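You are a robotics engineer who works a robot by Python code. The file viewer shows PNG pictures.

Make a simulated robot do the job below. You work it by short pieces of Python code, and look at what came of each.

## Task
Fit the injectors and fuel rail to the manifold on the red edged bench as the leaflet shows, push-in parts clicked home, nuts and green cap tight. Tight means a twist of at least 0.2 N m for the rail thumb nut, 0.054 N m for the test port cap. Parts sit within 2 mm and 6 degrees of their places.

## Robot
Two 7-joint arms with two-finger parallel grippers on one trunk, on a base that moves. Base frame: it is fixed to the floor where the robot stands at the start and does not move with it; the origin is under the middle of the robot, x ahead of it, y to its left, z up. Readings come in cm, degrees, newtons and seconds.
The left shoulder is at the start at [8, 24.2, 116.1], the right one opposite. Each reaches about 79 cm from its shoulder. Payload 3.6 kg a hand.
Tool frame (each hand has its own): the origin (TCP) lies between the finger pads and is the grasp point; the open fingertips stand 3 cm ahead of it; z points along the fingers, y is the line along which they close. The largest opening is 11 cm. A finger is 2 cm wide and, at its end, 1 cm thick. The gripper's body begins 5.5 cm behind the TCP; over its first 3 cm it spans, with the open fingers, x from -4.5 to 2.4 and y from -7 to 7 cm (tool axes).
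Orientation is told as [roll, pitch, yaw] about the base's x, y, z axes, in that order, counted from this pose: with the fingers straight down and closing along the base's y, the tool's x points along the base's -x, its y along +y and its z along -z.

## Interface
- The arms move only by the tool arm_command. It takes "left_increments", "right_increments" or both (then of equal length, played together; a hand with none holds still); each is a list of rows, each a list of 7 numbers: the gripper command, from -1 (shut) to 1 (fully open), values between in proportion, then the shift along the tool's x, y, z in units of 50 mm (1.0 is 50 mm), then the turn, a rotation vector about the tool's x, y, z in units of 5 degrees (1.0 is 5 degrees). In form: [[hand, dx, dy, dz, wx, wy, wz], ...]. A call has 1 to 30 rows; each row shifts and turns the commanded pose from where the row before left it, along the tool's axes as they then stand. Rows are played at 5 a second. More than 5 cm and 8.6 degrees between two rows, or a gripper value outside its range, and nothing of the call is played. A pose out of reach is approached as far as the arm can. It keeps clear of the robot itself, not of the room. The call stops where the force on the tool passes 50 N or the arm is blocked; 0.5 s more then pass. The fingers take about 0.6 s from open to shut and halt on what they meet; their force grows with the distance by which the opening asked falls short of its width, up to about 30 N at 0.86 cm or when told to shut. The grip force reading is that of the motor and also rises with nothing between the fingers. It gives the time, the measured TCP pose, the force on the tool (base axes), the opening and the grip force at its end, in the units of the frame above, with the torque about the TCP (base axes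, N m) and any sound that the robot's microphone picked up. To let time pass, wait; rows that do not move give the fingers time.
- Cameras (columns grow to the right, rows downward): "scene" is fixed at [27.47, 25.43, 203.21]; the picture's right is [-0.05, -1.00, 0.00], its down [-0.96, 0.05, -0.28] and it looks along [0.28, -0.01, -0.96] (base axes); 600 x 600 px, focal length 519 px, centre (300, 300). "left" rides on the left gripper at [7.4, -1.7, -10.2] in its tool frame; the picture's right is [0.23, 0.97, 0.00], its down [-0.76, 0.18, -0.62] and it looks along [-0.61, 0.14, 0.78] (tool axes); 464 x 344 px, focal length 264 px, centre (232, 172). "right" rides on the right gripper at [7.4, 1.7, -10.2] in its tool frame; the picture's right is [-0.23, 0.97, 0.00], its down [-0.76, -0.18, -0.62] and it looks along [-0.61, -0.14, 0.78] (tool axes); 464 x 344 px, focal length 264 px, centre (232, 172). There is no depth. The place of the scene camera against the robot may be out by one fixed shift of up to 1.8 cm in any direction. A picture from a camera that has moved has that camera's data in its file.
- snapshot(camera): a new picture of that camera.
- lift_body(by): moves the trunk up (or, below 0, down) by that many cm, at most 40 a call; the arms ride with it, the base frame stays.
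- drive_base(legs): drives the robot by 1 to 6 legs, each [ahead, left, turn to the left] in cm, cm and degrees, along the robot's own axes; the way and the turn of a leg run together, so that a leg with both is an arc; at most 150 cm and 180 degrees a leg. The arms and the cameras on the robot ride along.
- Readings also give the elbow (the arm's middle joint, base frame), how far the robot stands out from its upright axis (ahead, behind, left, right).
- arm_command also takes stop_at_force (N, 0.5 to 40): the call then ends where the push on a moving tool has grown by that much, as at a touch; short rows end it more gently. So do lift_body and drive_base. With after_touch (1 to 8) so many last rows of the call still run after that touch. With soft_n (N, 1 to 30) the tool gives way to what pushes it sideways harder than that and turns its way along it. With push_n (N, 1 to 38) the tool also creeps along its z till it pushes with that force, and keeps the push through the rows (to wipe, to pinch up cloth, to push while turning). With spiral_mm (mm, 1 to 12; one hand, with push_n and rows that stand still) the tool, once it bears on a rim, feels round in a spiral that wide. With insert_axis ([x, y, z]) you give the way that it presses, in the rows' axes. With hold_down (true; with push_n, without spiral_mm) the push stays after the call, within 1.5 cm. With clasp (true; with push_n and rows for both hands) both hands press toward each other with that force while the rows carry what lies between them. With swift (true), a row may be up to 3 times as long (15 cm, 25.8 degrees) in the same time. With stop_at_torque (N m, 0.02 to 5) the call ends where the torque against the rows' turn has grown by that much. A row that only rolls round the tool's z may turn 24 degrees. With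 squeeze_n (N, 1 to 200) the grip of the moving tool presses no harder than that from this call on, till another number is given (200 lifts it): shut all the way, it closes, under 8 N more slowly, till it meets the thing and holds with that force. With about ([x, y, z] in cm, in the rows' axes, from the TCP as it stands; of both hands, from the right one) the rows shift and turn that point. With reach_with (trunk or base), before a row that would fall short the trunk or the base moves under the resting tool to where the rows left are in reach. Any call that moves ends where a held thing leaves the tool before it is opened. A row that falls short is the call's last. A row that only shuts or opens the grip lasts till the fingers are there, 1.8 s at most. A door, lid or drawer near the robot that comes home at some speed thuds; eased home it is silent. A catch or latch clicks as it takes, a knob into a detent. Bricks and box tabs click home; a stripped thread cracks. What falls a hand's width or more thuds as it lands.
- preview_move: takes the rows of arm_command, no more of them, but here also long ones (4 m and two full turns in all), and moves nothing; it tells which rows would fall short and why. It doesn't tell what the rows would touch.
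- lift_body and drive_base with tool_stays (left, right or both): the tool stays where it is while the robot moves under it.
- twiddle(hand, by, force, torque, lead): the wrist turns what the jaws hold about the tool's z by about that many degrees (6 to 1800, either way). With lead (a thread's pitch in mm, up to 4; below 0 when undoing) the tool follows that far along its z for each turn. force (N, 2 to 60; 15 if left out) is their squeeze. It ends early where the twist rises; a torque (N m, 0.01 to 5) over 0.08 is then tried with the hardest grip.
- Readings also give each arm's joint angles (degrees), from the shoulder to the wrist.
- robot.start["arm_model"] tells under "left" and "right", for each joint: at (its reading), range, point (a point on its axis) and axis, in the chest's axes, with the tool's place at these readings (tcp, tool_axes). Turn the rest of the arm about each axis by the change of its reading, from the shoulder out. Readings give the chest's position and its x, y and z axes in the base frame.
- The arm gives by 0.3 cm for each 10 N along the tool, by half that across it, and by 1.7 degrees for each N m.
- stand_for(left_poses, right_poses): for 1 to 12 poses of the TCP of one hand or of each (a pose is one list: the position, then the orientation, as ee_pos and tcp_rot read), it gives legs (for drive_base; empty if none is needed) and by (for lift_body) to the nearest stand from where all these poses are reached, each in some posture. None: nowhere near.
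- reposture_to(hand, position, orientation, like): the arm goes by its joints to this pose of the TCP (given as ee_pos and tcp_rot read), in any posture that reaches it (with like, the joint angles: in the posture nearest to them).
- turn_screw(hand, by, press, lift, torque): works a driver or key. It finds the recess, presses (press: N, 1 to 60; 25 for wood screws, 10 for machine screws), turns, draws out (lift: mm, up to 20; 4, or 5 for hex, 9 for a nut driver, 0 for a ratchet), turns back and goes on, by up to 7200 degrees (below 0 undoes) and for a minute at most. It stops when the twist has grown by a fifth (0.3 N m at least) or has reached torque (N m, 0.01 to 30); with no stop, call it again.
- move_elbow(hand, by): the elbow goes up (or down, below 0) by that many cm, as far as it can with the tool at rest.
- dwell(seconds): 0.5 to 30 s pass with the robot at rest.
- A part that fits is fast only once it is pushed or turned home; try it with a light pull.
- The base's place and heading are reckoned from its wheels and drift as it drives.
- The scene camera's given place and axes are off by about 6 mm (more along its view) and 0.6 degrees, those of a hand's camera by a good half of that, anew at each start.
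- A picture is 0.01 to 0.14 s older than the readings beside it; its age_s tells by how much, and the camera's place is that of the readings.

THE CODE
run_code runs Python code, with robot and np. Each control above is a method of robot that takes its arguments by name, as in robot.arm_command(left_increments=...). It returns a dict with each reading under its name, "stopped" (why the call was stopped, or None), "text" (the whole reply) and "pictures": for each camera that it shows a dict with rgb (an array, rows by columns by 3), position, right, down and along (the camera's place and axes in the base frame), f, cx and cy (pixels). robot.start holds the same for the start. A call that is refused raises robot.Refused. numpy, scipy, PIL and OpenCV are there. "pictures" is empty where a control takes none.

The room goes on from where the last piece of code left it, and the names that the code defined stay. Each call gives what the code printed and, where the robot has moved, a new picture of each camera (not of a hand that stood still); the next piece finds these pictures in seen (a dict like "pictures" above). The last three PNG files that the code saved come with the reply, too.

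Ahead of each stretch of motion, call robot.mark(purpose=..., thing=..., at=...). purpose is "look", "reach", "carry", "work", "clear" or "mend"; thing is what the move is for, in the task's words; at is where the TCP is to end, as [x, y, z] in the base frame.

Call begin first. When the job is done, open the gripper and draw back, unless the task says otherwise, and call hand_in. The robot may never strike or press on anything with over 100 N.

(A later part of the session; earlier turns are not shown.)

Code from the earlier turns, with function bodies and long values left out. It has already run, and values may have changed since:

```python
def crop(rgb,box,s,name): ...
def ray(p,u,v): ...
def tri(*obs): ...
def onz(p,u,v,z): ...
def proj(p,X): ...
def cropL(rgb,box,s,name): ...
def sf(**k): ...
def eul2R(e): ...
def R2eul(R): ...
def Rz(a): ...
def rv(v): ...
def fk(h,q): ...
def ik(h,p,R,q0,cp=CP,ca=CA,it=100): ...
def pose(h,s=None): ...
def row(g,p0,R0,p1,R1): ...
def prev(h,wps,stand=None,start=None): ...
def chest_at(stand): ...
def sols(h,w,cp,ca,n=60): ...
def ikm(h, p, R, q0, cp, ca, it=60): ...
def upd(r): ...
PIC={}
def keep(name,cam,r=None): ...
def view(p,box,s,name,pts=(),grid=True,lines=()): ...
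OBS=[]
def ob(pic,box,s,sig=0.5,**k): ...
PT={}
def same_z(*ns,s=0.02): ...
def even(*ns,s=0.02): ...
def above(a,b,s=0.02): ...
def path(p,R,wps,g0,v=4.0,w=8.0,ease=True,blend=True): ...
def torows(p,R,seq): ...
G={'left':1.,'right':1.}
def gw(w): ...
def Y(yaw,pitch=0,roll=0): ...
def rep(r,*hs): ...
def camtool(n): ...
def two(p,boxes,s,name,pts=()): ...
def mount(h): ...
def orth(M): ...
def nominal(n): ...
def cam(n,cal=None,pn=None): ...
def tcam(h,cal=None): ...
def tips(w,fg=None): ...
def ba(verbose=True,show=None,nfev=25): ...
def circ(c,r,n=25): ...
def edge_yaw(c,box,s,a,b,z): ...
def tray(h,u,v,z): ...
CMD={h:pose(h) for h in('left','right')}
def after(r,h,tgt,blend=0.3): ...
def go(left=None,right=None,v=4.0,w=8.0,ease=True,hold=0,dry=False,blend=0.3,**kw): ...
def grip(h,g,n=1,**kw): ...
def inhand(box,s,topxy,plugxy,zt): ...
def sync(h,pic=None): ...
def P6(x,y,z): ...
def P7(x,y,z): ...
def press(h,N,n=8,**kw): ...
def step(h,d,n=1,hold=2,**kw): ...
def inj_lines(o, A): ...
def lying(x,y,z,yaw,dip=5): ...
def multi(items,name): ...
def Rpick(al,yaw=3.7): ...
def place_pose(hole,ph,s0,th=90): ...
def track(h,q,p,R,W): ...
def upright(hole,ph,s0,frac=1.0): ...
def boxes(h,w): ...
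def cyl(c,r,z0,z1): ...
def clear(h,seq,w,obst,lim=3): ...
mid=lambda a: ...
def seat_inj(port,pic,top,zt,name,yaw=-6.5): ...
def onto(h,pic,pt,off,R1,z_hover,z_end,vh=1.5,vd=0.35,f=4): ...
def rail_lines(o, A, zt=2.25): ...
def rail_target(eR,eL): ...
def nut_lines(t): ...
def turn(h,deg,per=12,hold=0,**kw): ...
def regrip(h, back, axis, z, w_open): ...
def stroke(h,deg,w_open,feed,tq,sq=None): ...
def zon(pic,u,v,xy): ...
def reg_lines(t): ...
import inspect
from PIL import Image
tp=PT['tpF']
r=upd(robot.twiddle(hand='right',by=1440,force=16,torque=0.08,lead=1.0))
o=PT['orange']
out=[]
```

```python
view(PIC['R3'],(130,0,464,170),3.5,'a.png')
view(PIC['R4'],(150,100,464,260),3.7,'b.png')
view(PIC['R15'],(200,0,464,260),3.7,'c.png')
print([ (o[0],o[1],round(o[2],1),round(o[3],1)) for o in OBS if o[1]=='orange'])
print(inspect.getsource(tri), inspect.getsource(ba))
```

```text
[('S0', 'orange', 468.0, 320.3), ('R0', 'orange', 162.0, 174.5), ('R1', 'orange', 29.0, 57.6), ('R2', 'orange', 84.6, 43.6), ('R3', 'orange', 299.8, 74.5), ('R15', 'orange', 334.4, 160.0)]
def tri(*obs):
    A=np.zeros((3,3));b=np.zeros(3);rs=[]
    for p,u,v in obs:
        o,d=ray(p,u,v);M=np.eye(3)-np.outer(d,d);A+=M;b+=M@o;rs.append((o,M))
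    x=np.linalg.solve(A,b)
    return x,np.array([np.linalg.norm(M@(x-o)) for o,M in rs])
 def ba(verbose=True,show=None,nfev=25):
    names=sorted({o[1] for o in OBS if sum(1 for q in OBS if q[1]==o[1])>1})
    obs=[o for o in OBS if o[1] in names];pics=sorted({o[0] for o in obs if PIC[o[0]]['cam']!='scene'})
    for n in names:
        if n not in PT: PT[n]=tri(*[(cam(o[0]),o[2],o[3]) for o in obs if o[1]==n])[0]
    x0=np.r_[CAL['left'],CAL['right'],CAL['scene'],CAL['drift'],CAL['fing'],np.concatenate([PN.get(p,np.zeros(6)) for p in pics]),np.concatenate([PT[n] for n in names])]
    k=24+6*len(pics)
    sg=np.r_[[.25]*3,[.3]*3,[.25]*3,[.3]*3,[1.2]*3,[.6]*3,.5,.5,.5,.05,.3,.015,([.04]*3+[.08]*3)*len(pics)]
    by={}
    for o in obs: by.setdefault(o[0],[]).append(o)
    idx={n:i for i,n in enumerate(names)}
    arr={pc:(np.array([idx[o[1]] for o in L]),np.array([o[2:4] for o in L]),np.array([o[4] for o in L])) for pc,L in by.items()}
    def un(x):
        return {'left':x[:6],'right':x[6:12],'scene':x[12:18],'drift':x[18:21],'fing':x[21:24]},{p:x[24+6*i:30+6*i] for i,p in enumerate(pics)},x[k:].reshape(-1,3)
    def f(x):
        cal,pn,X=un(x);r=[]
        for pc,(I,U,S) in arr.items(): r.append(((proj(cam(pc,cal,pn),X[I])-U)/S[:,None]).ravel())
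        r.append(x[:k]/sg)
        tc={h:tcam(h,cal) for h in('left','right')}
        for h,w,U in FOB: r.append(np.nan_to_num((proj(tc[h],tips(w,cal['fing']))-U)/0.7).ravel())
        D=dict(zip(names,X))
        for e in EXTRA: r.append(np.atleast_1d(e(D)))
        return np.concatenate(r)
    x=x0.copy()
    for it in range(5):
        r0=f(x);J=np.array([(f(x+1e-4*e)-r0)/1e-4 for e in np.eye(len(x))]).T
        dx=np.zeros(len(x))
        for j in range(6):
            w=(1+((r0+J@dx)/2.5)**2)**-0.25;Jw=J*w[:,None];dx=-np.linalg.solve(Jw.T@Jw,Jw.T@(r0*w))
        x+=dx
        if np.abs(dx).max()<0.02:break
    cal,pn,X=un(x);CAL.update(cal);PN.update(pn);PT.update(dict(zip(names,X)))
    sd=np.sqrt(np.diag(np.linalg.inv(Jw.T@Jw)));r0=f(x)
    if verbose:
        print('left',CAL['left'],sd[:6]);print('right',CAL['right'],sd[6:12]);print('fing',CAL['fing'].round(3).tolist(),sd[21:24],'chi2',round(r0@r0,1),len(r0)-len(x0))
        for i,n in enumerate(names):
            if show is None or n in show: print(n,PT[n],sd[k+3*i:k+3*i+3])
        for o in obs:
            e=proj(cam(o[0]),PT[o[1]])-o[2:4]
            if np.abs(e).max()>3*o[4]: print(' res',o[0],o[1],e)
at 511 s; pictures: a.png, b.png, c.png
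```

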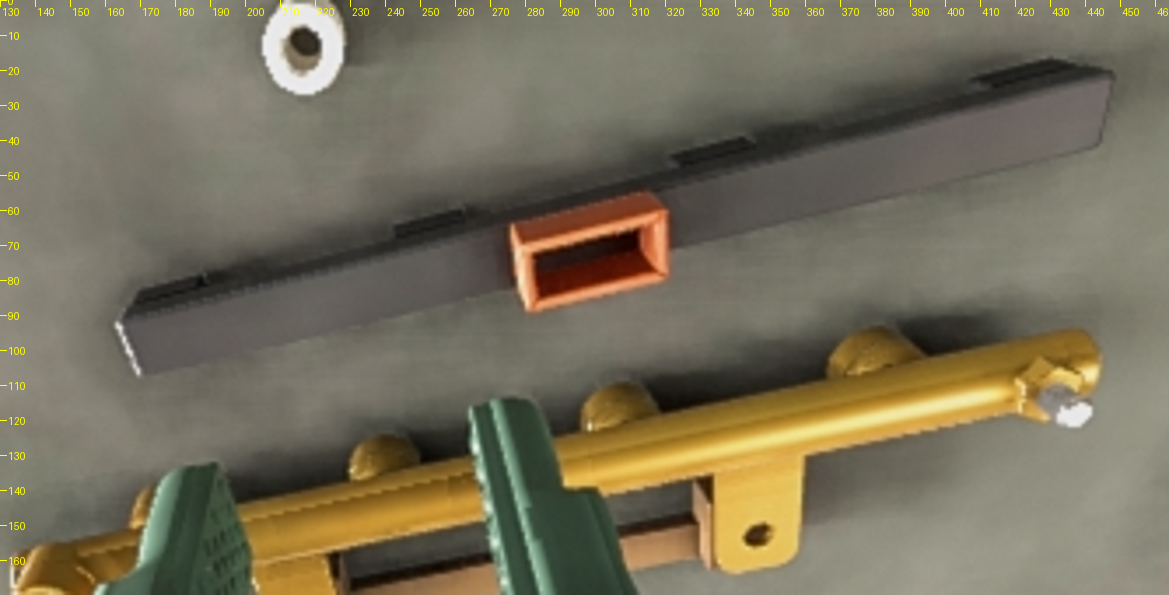

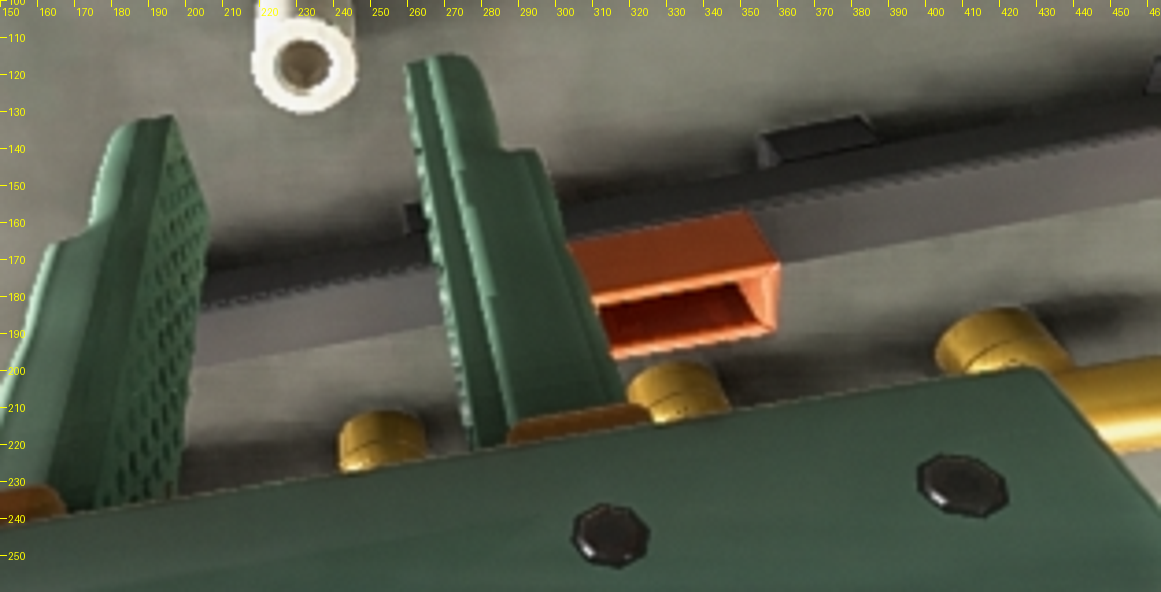

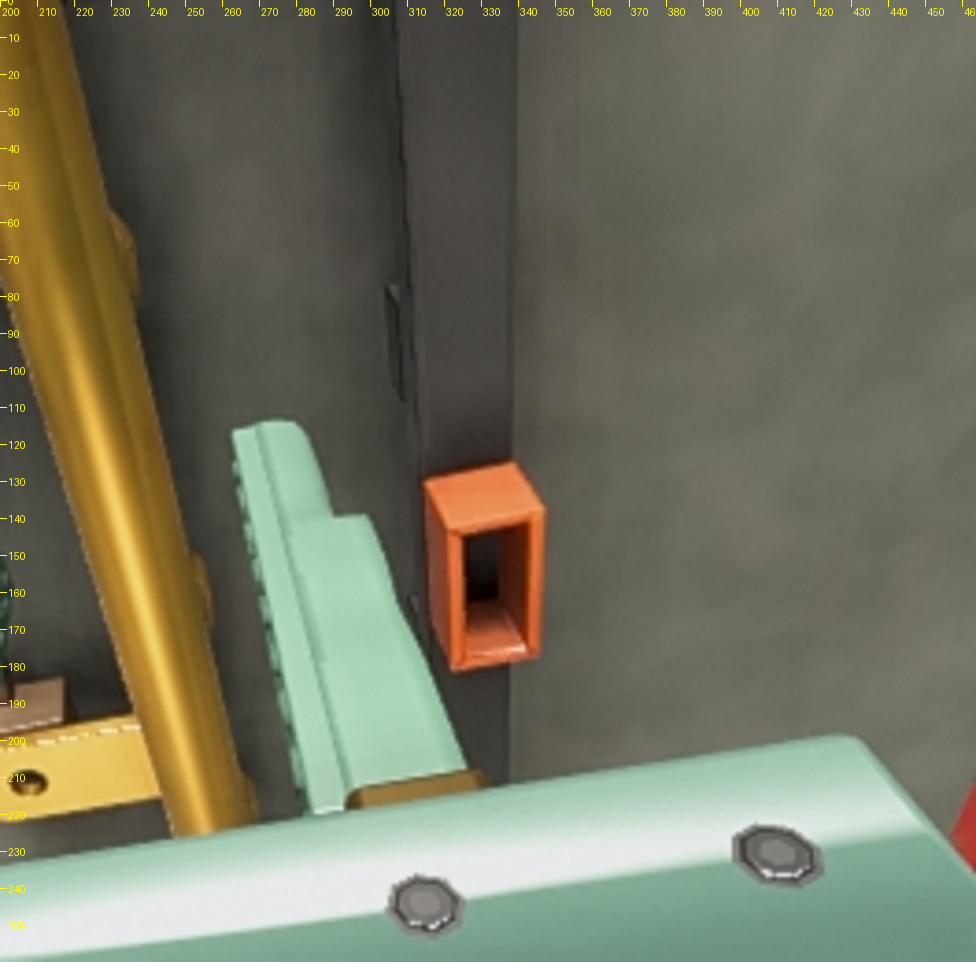

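```python
from scipy.optimize import least_squares
HO=[]
def hob(pic,b,s,items):
    for key,(x,y) in items: HO.append((pic,key,b[0]+x/s,b[1]+y/s))
hob('R3',(130,0),3.5,[(('bt',-1,-1),(118,320)),(('bt',1,-1),(141,376)),(('bt',-1,1),(1114,73)),(('bt',1,1),(1102,144)),
  (('ot',-1,-1),(518,251)),(('ot',1,-1),(528,312)),(('ot',-1,1),(668,207)),(('ot',1,1),(668,275)),(('ob',-1,-1),(510,225)),(('ob',-1,1),(652,191))])
hob('R4',(150,100),3.7,[(('ot',-1,1),(780,262)),(('ot',1,1),(777,331)),(('ob',-1,1),(748,210))])
hob('R15',(200,0),3.7,[(('ot',1,-1),(446,531)),(('ot',-1,-1),(546,507)),(('ot',1,1),(452,672)),(('ot',-1,1),(539,657)),(('ob',1,-1),(423,480)),(('ob',-1,-1),(515,461))])
hob('L43',(0,0),6,[(('ot',-1,-1),(95,376)),(('ot',1,-1),(163,464)),(('ot',-1,1),(258,323)),(('ot',1,1),(316,416)),(('ob',-1,1),(304,300)),(('ob',1,1),(358,387)),(('bt',-1,1),(808,136)),(('bt',1,1),(851,234))])
def hp(x,key):
    cx,cy,yw,L,Wd,zt,ol,ow,zo=x[:9];k,a,b=key
    loc={'bt':[a*Wd/2,b*L/2,zt],'ot':[a*ow/2,b*ol/2,zo],'ob':[a*ow/2,b*ol/2,zt]}[k]
    return Rz(yw)@np.array(loc)+[cx,cy,0]
def f(x): return np.concatenate([proj(cam(p_),hp(x,k))-[u,v] for p_,k,u,v in HO])
sol=least_squares(f,[54.8,-15.1,-6.7,24,1.6,84.3,3.6,1.6,85.7],loss='soft_l1');HX=sol.x;print(HX.round(2));print(f(HX).reshape(-1,2).round(1).tolist())
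def boxl(c,yw,lo,hi):
    P=lambda x,y,z:Rz(yw)@np.array([x,y,z])+c
    (x0,y0,z0),(x1,y1,z1)=lo,hi
    L=[np.array([P(x0,y0,z),P(x1,y0,z),P(x1,y1,z),P(x0,y1,z),P(x0,y0,z)]) for z in(z0,z1)]
    return L+[np.array([P(x,y,z0),P(x,y,z1)]) for x in(x0,x1) for y in(y0,y1)]
def har_lines(c,yw,sw=1.6,sl=2.0,sh=1.1):
    # c: bottom centre
    L=boxl(c,yw,[-HX[4]/2,-HX[3]/2,sh],[HX[4]/2,HX[3]/2,HX[5]-82.07])+boxl(c,yw,[-HX[7]/2,-HX[6]/2,HX[5]-82.07],[HX[7]/2,HX[6]/2,HX[8]-82.07])
    for y in(-10.8,-3.6,3.6,10.8): L+=boxl(c,yw,[-sw/2,y-sl/2,0],[sw/2,y+sl/2,sh])
    return L
hc=np.array([HX[0],HX[1],82.07])
multi([('R3',(150,0,464,130),3.7,[],har_lines(hc,HX[2]))],'a.png')
multi([('R4',(240,110,464,210),5.2,[],har_lines(hc,HX[2]))],'b.png')
```

```text
[ 54.8  -15.08  -6.51  23.81   1.56  84.18   3.36   1.61  85.79]
[[-0.0, 1.2], [-0.1, 0.8], [0.9, 0.5], [-0.6, 1.4], [0.4, -1.4], [0.1, 0.2], [0.2, 0.7], [0.8, 1.2], [-0.0, 0.1], [-0.5, -0.2], [0.2, 0.2], [-0.5, -0.0], [-0.4, -0.4], [0.4, -1.1], [-0.1, 0.2], [0.2, 0.2], [0.2, 0.1], [0.3, -0.1], [-0.1, 0.0], [0.5, -0.4], [-0.0, -0.7], [-0.2, -0.2], [0.3, -0.7], [0.2, -0.3], [0.6, -0.3], [-0.2, -0.0], [-0.4, -0.6]]
at 511 s; pictures: a.png, b.png
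```

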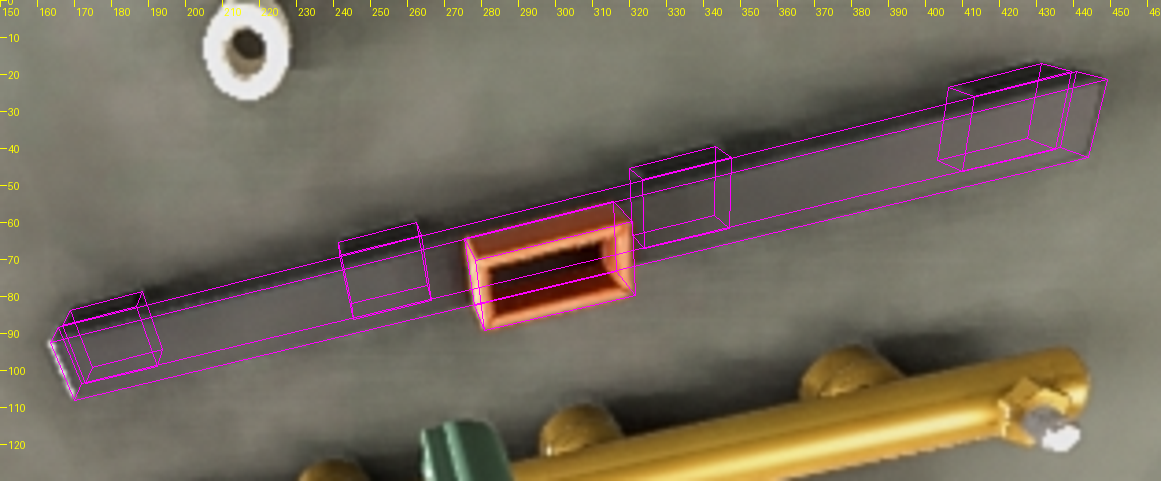

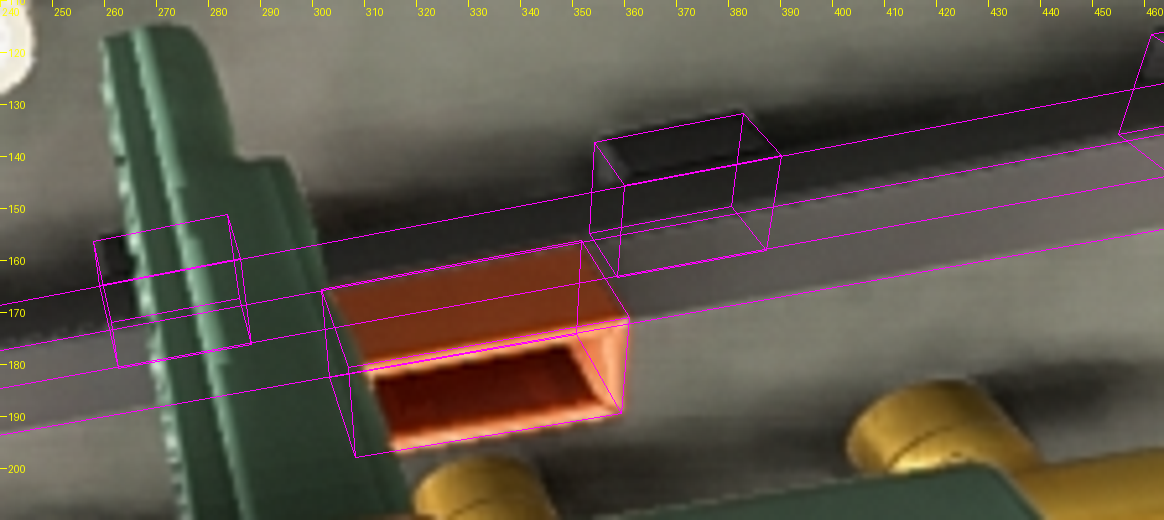

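```python
PL=[PT[f'p{i}'][:2]+(Rz(-6.7)@np.array([-3.33,0,0]))[:2] for i in (1,2,3,4)]
PL=[np.array([a[0],a[1],91.35]) for a in PL];print(np.round(PL,2))
def plug_lines(c,yw=-6.7,w=1.0,l=1.35,h=1.0): return boxl(c,yw,[-w/2,-l/2,-h],[w/2,l/2,0])
for n in list(PIC)[-45:]:
    c_=cam(n)
    if PIC[n]['cam']=='scene': continue
    s_=''
    for i,q in enumerate(PL):
        if (q-c_['position'])@c_['along']>1:
            u,v=proj(c_,q)
            if 0<u<464 and 0<v<225: s_+=f' {i+1}:({u:.0f},{v:.0f},{np.linalg.norm(q-c_["position"]):.0f})'
    if s_: print(n,s_)
allp=sum([plug_lines(q) for q in PL],[])
multi([('R41',(60,70,230,260),5,[],allp)],'a.png')
multi([('R42',(220,0,320,100),5,[],allp),('R37',(170,0,270,100),5,[],allp)],'b.png')
```

```text
[[61.48 30.04 91.35]
 [60.64 22.89 91.35]
 [59.79 15.75 91.35]
 [58.96  8.61 91.35]]
R17  1:(293,209,26) 2:(284,147,21) 3:(271,53,18)
R18  1:(296,219,26) 2:(288,157,21) 3:(276,61,17)
R19  2:(289,166,20) 3:(277,67,16)
R20  2:(293,179,18) 3:(280,75,15)
R21  2:(294,179,18) 3:(281,75,15)
R22  2:(293,178,19) 3:(281,75,15)
R23  1:(291,201,26) 2:(282,136,21) 3:(270,37,18)
R24  1:(285,186,28) 2:(276,124,23) 3:(264,34,21)
R26  2:(330,180,27) 3:(330,114,23) 4:(329,14,21)
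R27  2:(330,184,27) 3:(329,118,23) 4:(327,17,20)
R28  2:(330,187,27) 3:(330,121,23) 4:(328,22,20)
R29  2:(334,191,27) 3:(333,124,22) 4:(333,20,19)
R30  3:(117,46,20) 4:(139,142,23)
R31  3:(123,30,19) 4:(130,133,22)
R32  4:(116,98,21)
R33  4:(127,80,23)
L32  1:(342,48,22)
L33  1:(349,56,20)
L34  1:(155,158,23) 2:(231,188,24) 3:(294,212,28)
L35  1:(289,174,24) 2:(347,107,21) 3:(435,4,22)
L36  1:(290,176,23) 2:(349,107,21) 3:(438,2,21)
L37  1:(127,20,19) 2:(129,126,22) 3:(130,193,26)
L38  1:(139,14,22) 2:(138,109,24) 3:(138,173,28) 4:(138,219,34)
L43  4:(257,24,25)
L44  4:(263,28,22)
L45  3:(367,0,23) 4:(262,32,21)
R37  1:(227,23,22)
R38  1:(234,30,20)
R39  1:(232,24,20)
R40  1:(232,30,19)
R41  1:(174,106,21) 2:(139,168,25) 3:(114,213,31)
R42  1:(278,59,20)
at 511 s; pictures: a.png, b.png
```

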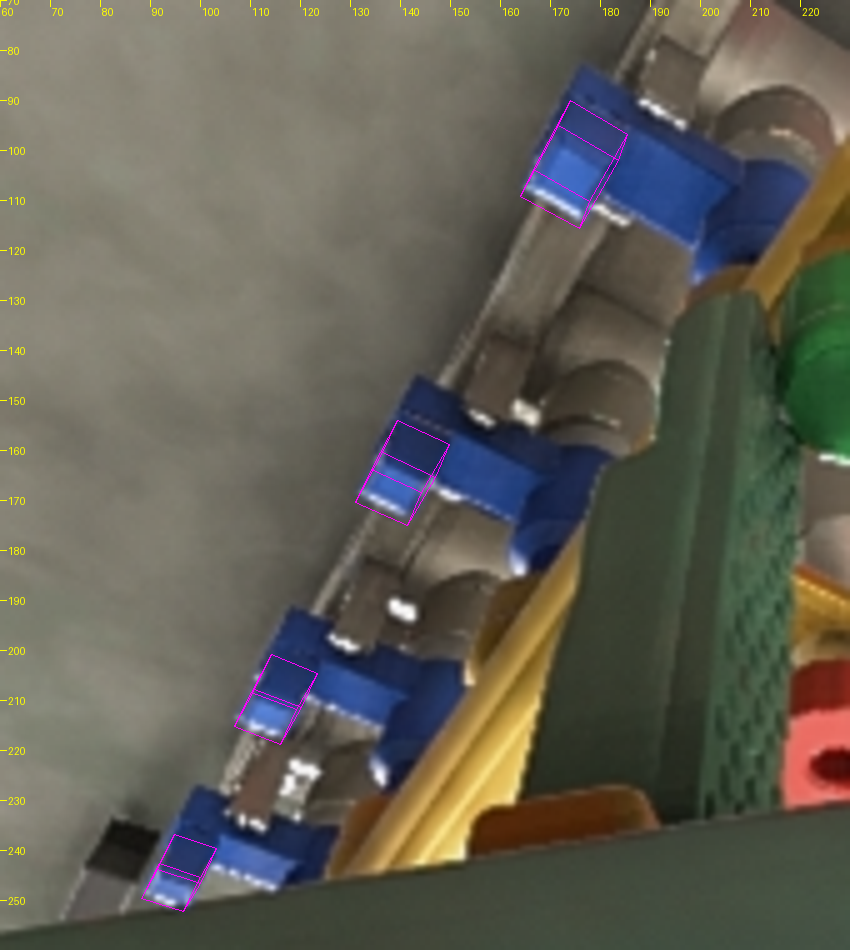

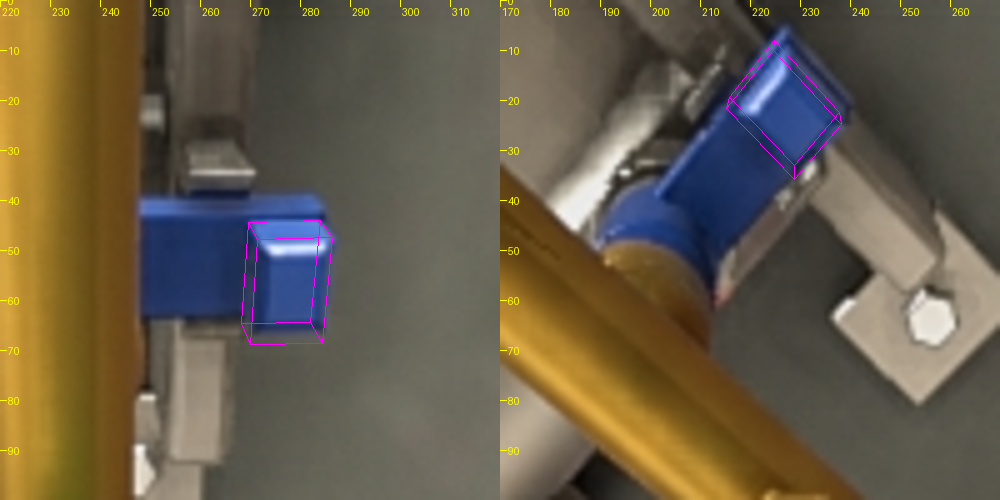

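```python
multi([('R31',(90,0,190,170),4.5,[],allp),('L37',(90,0,190,220),3.5,[],allp),('L45',(230,0,300,80),6,[],allp)],'a.png')
multi([('L35',(260,0,464,210),4.5,[],allp)],'b.png')
OBST={'reg':cyl([61.9,5.2],1.9,97.4,101.3),'cap':cyl([65.14,32.68],0.9,96,98.25),'nutA':cyl(PT['nutAF'],1.5,95,97.0),'nutB':cyl(PT['nutBF'],1.5,95,97.0),
 'tube':np.concatenate([np.array([[65.3,34.1,95.07]])+t*np.array([-3.55,-30.3,0])+np.array([[np.cos(a),0,np.sin(a)] for a in np.linspace(0,6.28,10)]) for t in np.linspace(0,1,40)])}
sync('right','R42');p,R=CMD['right']
gH=np.array([HX[0],HX[1],87.35])
W=[(p+[0,0,3.0],R,gw(2.84),1.5),(np.array([62,27,104.5]),Y(80),gw(4),3.5),(np.array([56.5,4,102]),Y(20),gw(5.2),4),(np.array([55,-12,95]),Y(-4),gw(5.2),4),(gH+[0,0,4.0],Y(-6.6),gw(5.2),2.5)]
go(right=W,dry=True)
clear('right',path(*CMD['right'],W,G['right']),None,OBST)
go(right=W+[(gH,Y(-6.6),gw(5.2))],dry=True)
```

```text
19 every row is in reach
{('reg', 'fing-'): 0.1, ('reg', 'tip-'): 0.3, ('cap', 'fing+'): 1.5, ('cap', 'fing-'): 1.4, ('cap', 'tip+'): 0.6, ('cap', 'tip-'): 0.4, ('tube', 'tip+'): 1.9, ('tube', 'tip-'): 1.8}
20 every row is in reach
at 511 s; pictures: scene, a.png, b.png
```

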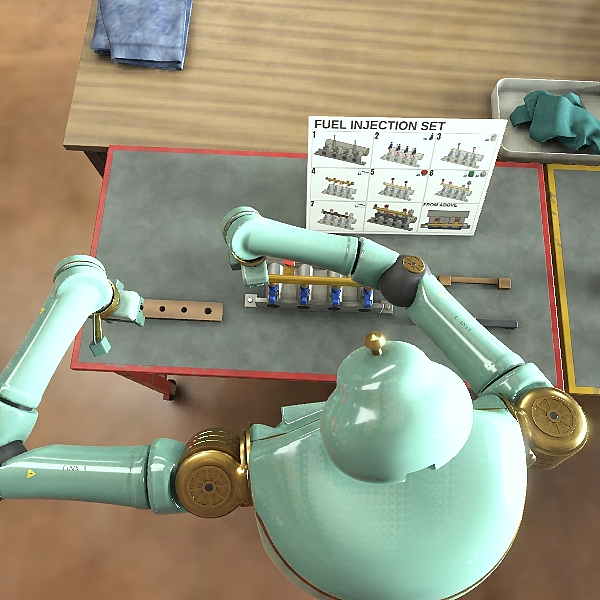

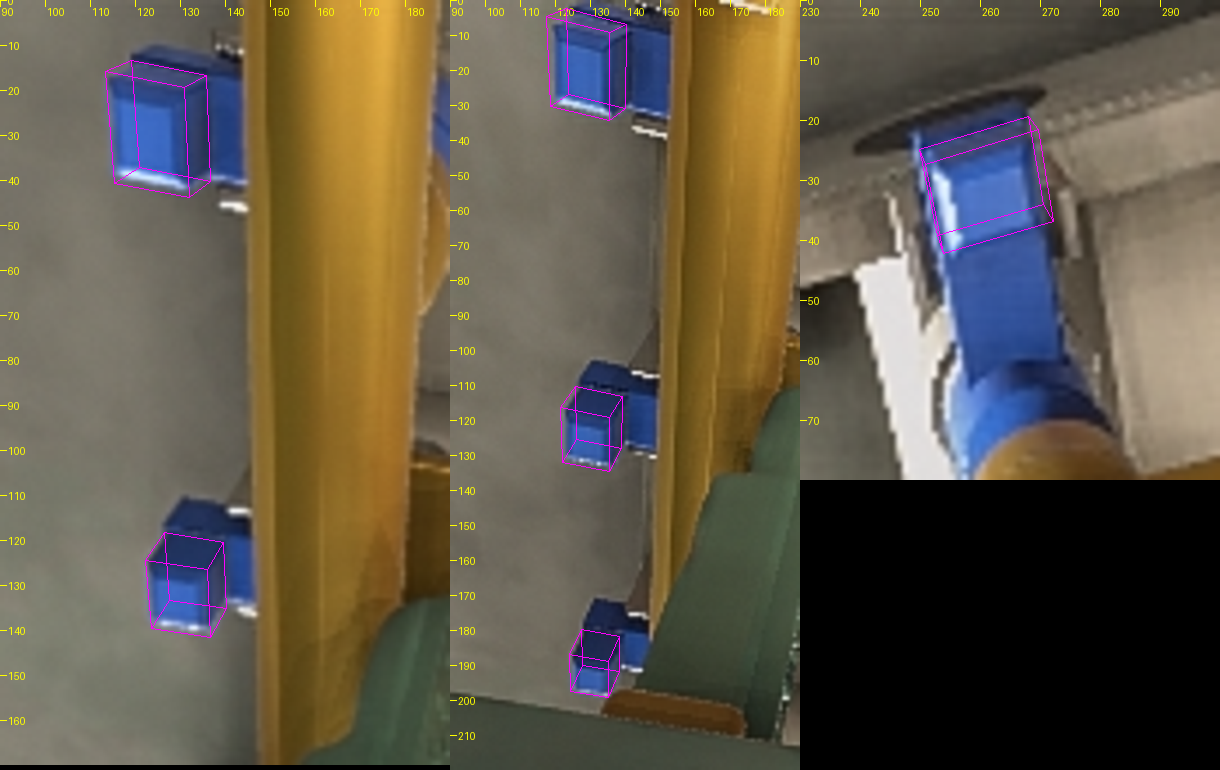

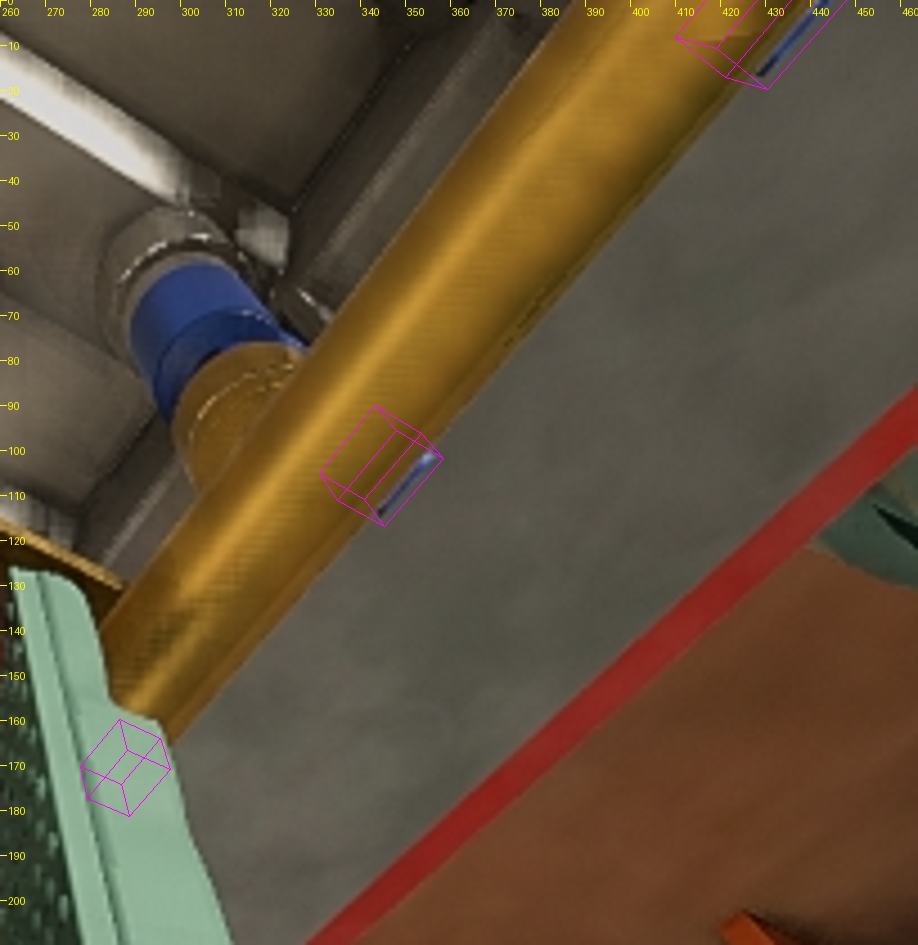

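```python
W=[(p+[0,0,3.0],R,gw(2.84),1.5),(np.array([62,27,104.5]),Y(75),gw(3.4),3.5),(np.array([55.5,11,104.5]),Y(20),gw(4.2),4),(np.array([54.6,0,102]),Y(0),gw(5),4),(np.array([54.8,-12,95]),Y(-6),gw(5.2),4),(gH+[0,0,4.0],Y(-6.6),gw(5.2),2.5)]
go(right=W,dry=True)
clear('right',path(*CMD['right'],W,G['right'],v=1,w=2),None,OBST,lim=4)
clear('right',path(*CMD['right'],[(a,b,c__) for a,b,c__,_ in W],G['right'],v=1,w=2)[6:],None,OBST,lim=4)
```

```text
21 every row is in reach
{('reg', 'fing-'): 3.1, ('reg', 'tip-'): 2.9, ('cap', 'fing+'): 1.5, ('cap', 'fing-'): 1.4, ('cap', 'tip+'): 0.6, ('cap', 'tip-'): 0.4, ('tube', 'fing+'): 3.8, ('tube', 'fing-'): 3.7, ('tube', 'tip+'): 1.9, ('tube', 'tip-'): 1.8}
{('reg', 'fing-'): 3.1, ('reg', 'tip-'): 2.9, ('cap', 'tip+'): 2.9, ('cap', 'tip-'): 2.2}
at 511 s; pictures: scene
```

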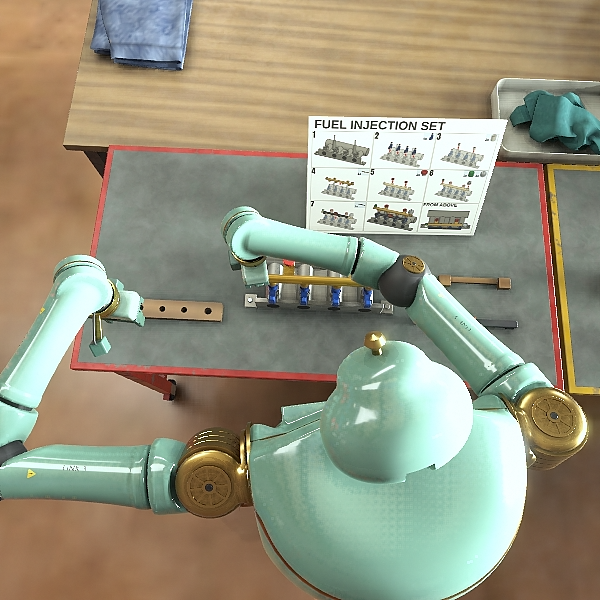

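```python
robot.mark(purpose='reach',thing='harness bar',at=gH.tolist())
r=go(right=W,hold=1,blend=1)
keep('R43','right')
print(sync('right','R43'))
multi([('R43',(0,0,464,200),2.8,[],har_lines(hc,HX[2]))],'a.png')
multi([('R43',(180,60,290,150),9,[],har_lines(hc,HX[2])[6:12])],'b.png')
```

```text
stopped: None
clock: 516.2 | right joints allow a turn about the tool's z of: [70.0, -270.0]
right ee_pos=[54.92, -14.89, 91.47] tcp_rot=[0.3, -0.1, -6.6] wrist_force=[-0.1, -0.9, 0.7] wrist_torque=[0.0, -0.01, -0.02] grip_width=5.25 grip_force=0.2 joint angles=[76.1, 75.3, -97.8, 133.0, 92.6, -87.7, 96.8]
[ 54.82 -14.88  91.46]
at 516 s; pictures: scene, right, a.png, b.png
```

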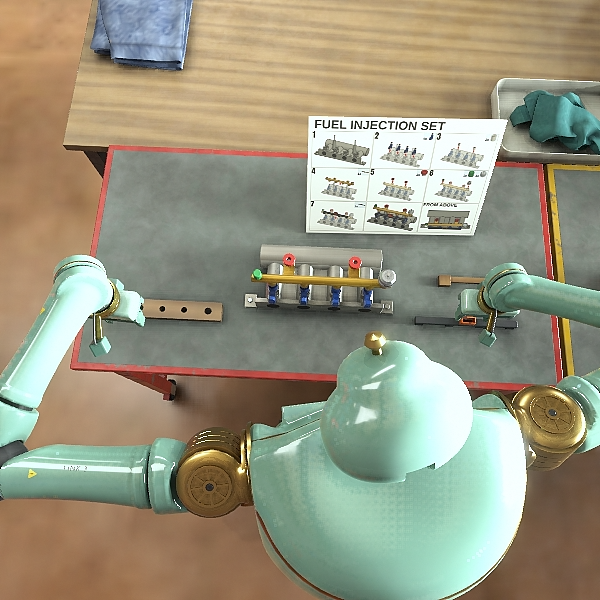

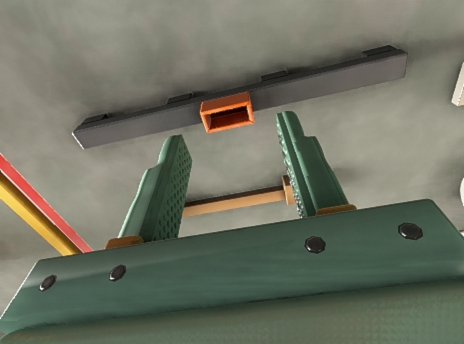

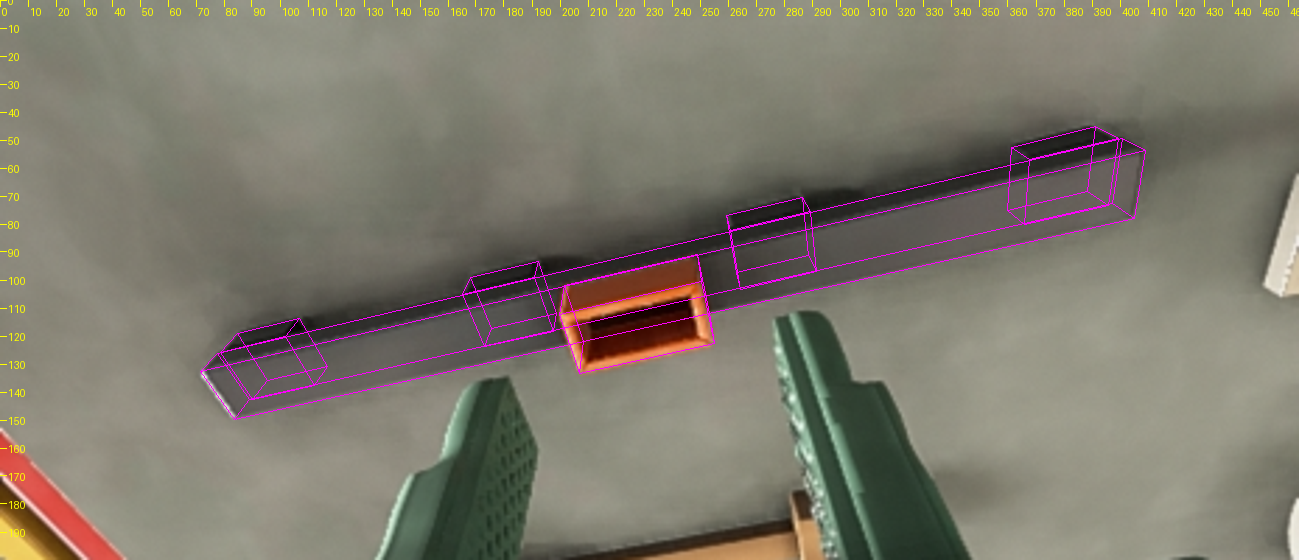

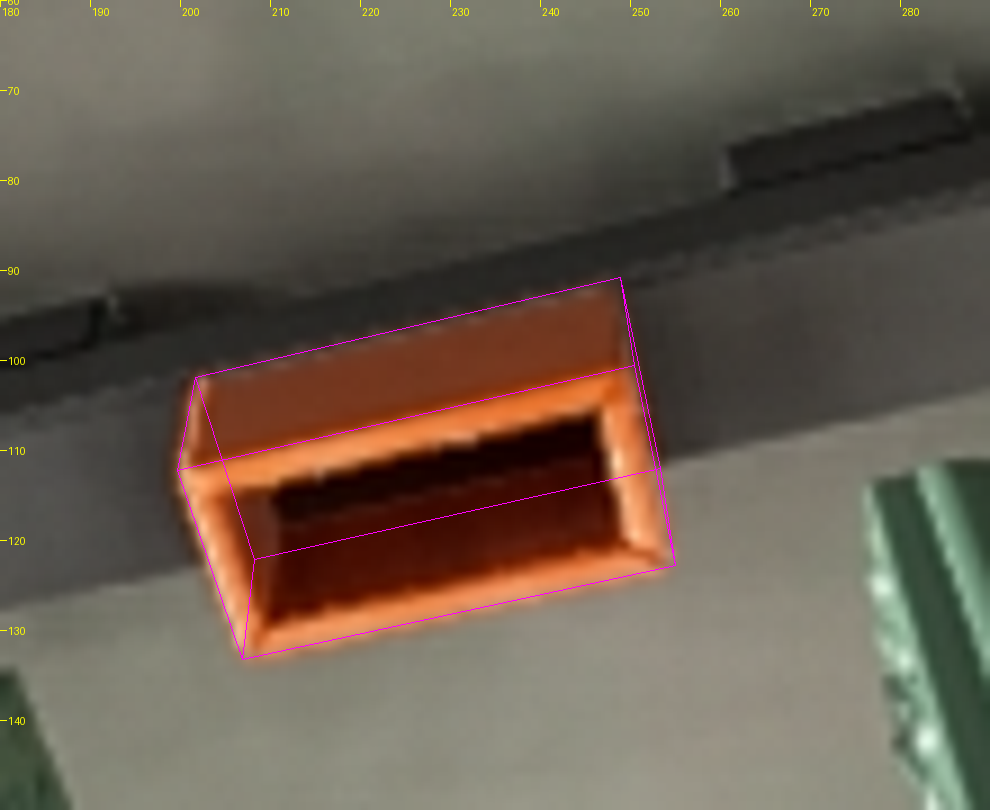

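```python
r=go(right=[(np.array([54.81,-15.04,87.38]),Y(-6.6),gw(4.5))],v=1.2,hold=1,blend=0.5)
keep('R44','right')
print(sync('right','R44'))
multi([('R44',(0,40,464,240),2.8,[],har_lines(hc,HX[2]))],'a.png')
pp=CMD['right'][0]
if np.linalg.norm(pp[:2]-gH[:2])<0.3 and pp[2]>87.15:
    r=grip('right',-1,n=2,squeeze_n=200)
    keep('R45','right')
    print(sync('right','R45'))
    multi([('R45',(0,40,464,240),2.8,[],har_lines(hc,HX[2]))],'b.png')
```

```text
stopped: None
clock: 518.4 | right joints allow a turn about the tool's z of: [70.0, -260.0]
right ee_pos=[54.9, -15.15, 87.15] tcp_rot=[-0.2, 0.0, -6.7] wrist_force=[0.3, 0.6, 0.4] wrist_torque=[0.07, 0.02, 0.03] grip_width=4.54 grip_force=0.1 joint angles=[70.1, 71.6, -100.6, 126.9, 83.8, -80.8, 94.8]
[ 54.76 -15.14  87.12]
at 518 s; pictures: scene, right, a.png
```

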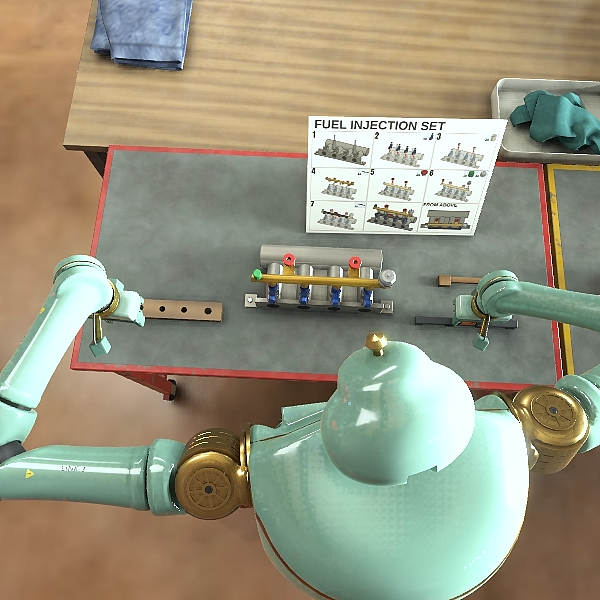

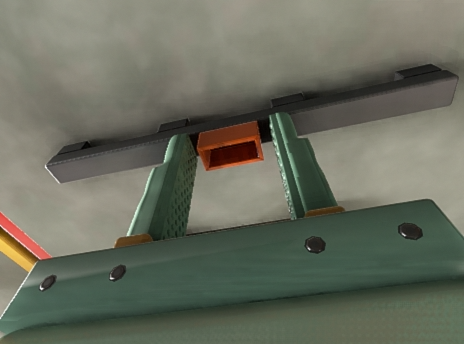

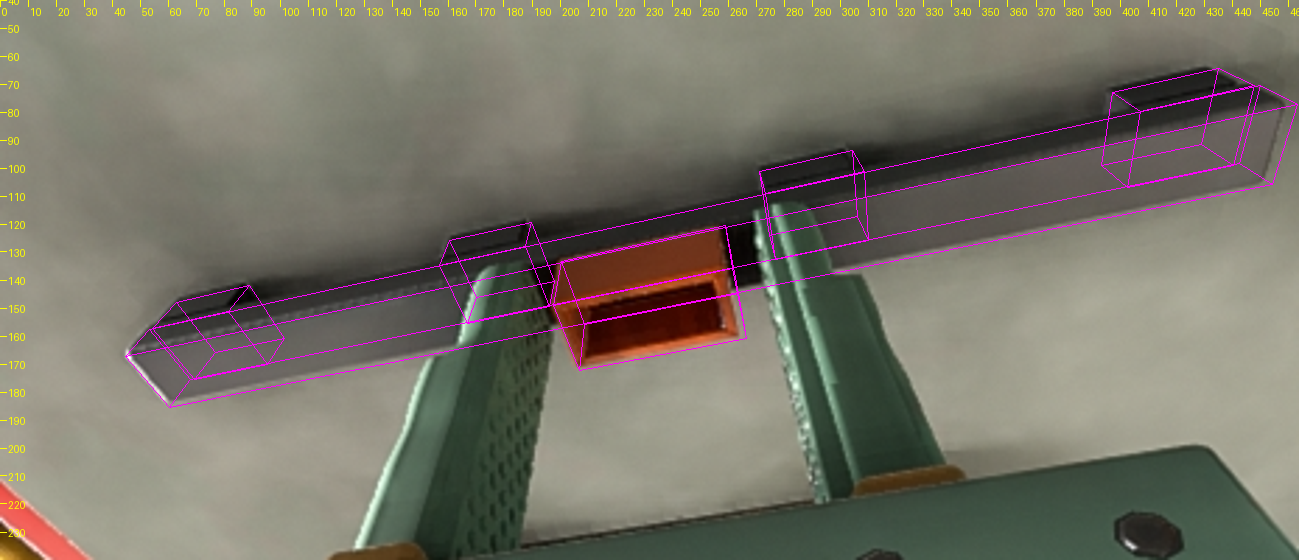

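```python
r=grip('right',-1,n=2,squeeze_n=200)
keep('R45','right')
print(sync('right','R45'))
multi([('R45',(0,40,464,240),2.8,[],har_lines(hc,HX[2]))],'a.png')
view(PIC['R45'],(0,40,464,240),2.8,'b.png')
p,R=CMD['right']
PM=np.mean(PL,axis=0);print(PM)
W=[(p+[0,0,3.0],R,-1,1.5),(np.array([55.2,-11,96]),Y(-6.7),-1,3),(np.array([55.8,-4,98.8]),Y(-6.7),-1,3.5),(np.array([57.2,13,98.8]),Y(-6.7),-1,3.5),(np.array([PM[0]-0.6,PM[1]-0.5,98.5]),Y(-6.7),-1,2.5),(np.array([PM[0],PM[1],98.0]),Y(-6.7),-1,1)]
go(right=W,dry=True)
seq=path(p,R,[(a,b,c__) for a,b,c__,_ in W]+[(np.array([PM[0],PM[1],95.3]),Y(-6.7),-1)],-1,v=0.5)
clear('right',seq,3.3,OBST,lim=4)
# bar against obstacles
OB2=dict(OBST);OB2['plugs']=np.concatenate([np.concatenate(plug_lines(q)) for q in PL]);OB2['sock']=cyl([61.9,5.2],1.2,94,97.5)
for i in (1,2,3,4): OB2[f'inj{i}']=cyl(PT[f'p{i}'],1.25,88,95)
res={}
for p1,R1,g in seq[:-7]:
    for on,X in OB2.items():
        Xt=(X-p1)@R1;d=np.linalg.norm(np.maximum(0,np.maximum(np.array([-.8,-11.9,1.4])-Xt,Xt-np.array([.8,11.9,5.1]))),axis=1).min();res[on]=min(res.get(on,99),round(d,1))
print(res)
```

```text
stopped: None
clock: 519.2 | right joints allow a turn about the tool's z of: [70.0, -260.0]
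right ee_pos=[54.67, -15.22, 87.29] tcp_rot=[-0.1, 0.0, -6.7] wrist_force=[0.0, -0.1, 1.6] wrist_torque=[0.2, 0.0, 0.04] grip_width=3.22 grip_force=30.2 joint angles=[70.1, 71.9, -100.5, 127.0, 83.9, -80.6, 94.6]
[ 54.67 -15.23  87.27]
[60.22 19.32 91.35]
16 every row is in reach
{('reg', 'fing+'): 2.3, ('reg', 'fing-'): 2.4, ('reg', 'tip+'): 2.3, ('reg', 'tip-'): 2.5, ('reg', 'body'): 2.9, ('tube', 'fing+'): 1.3, ('tube', 'fing-'): 1.3, ('tube', 'tip+'): 1.4, ('tube', 'tip-'): 1.4}
{'reg': np.float64(1.5), 'cap': np.float64(2.7), 'nutA': np.float64(5.4), 'nutB': np.float64(5.4), 'tube': np.float64(1.9), 'plugs': np.float64(1.8), 'sock': np.float64(2.1), 'inj1': np.float64(1.6), 'inj2': np.float64(1.6), 'inj3': np.float64(1.6), 'inj4': np.float64(1.6)}
at 519 s; pictures: scene, right, a.png, b.png
```

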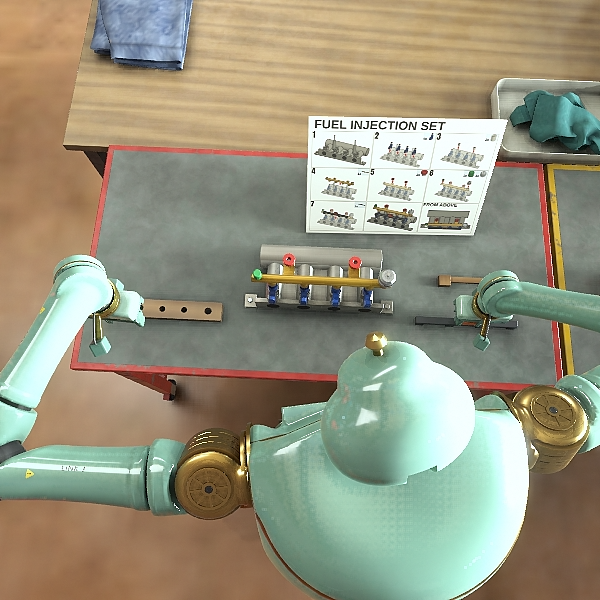

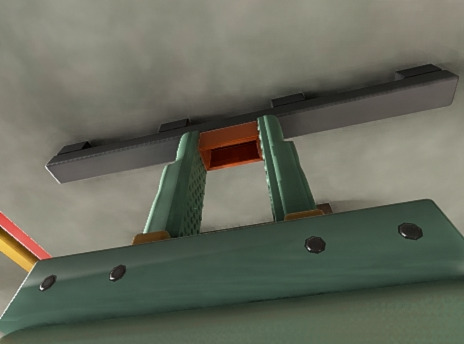

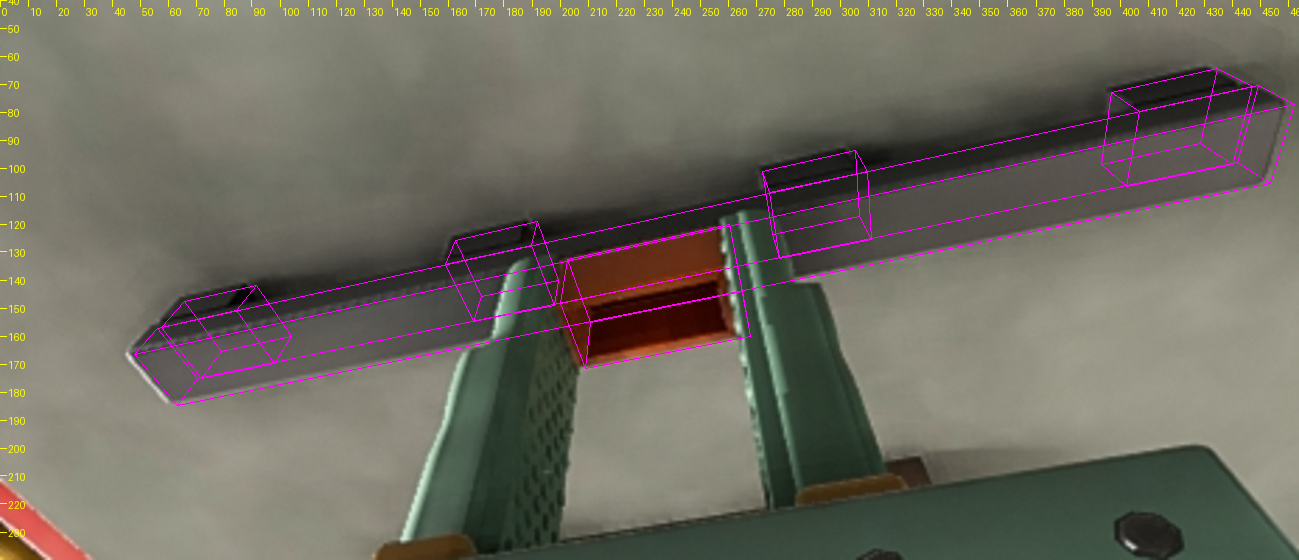

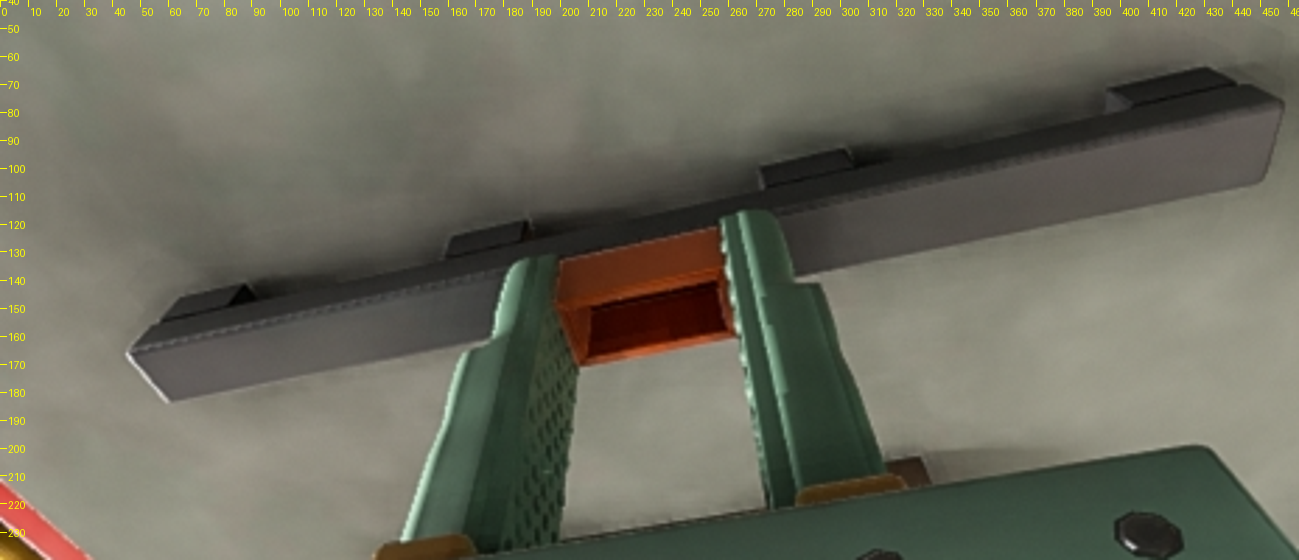

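```python
robot.mark(purpose='carry',thing='harness bar',at=[60.22,19.32,95.5])
W=[(p+[0,0,3.0],R,-1,1.2),(np.array([55.0,-11,96]),Y(-6.7),-1,2.6),(np.array([55.4,-4,98.8]),Y(-6.7),-1,3.0),(np.array([57.0,13,98.8]),Y(-6.7),-1,3.0),(np.array([PM[0]-0.6,PM[1]-0.5,98.5]),Y(-6.7),-1,2.0),(np.array([PM[0],PM[1],97.9]),Y(-6.7),-1,0.6)]
r=go(right=W,hold=1,blend=1)
keep('R46','right')
print(sync('right','R46'))
multi([('R46',(0,40,464,240),2.8,[],allp)],'a.png')
view(PIC['R46'],(0,40,464,240),2.8,'b.png')
```

```text
stopped: None
clock: 523.8 | right joints allow a turn about the tool's z of: [90.0, -330.0]
right ee_pos=[60.43, 19.45, 97.8] tcp_rot=[-0.1, 0.0, -6.7] wrist_force=[0.5, 0.0, -0.9] wrist_torque=[0.01, 0.04, -0.02] grip_width=3.22 grip_force=29.6 joint angles=[88.3, 7.8, -95.6, 98.3, 113.5, -102.1, 132.9]
[60.45 19.5  97.8 ]
at 524 s; pictures: scene, right, a.png, b.png
```

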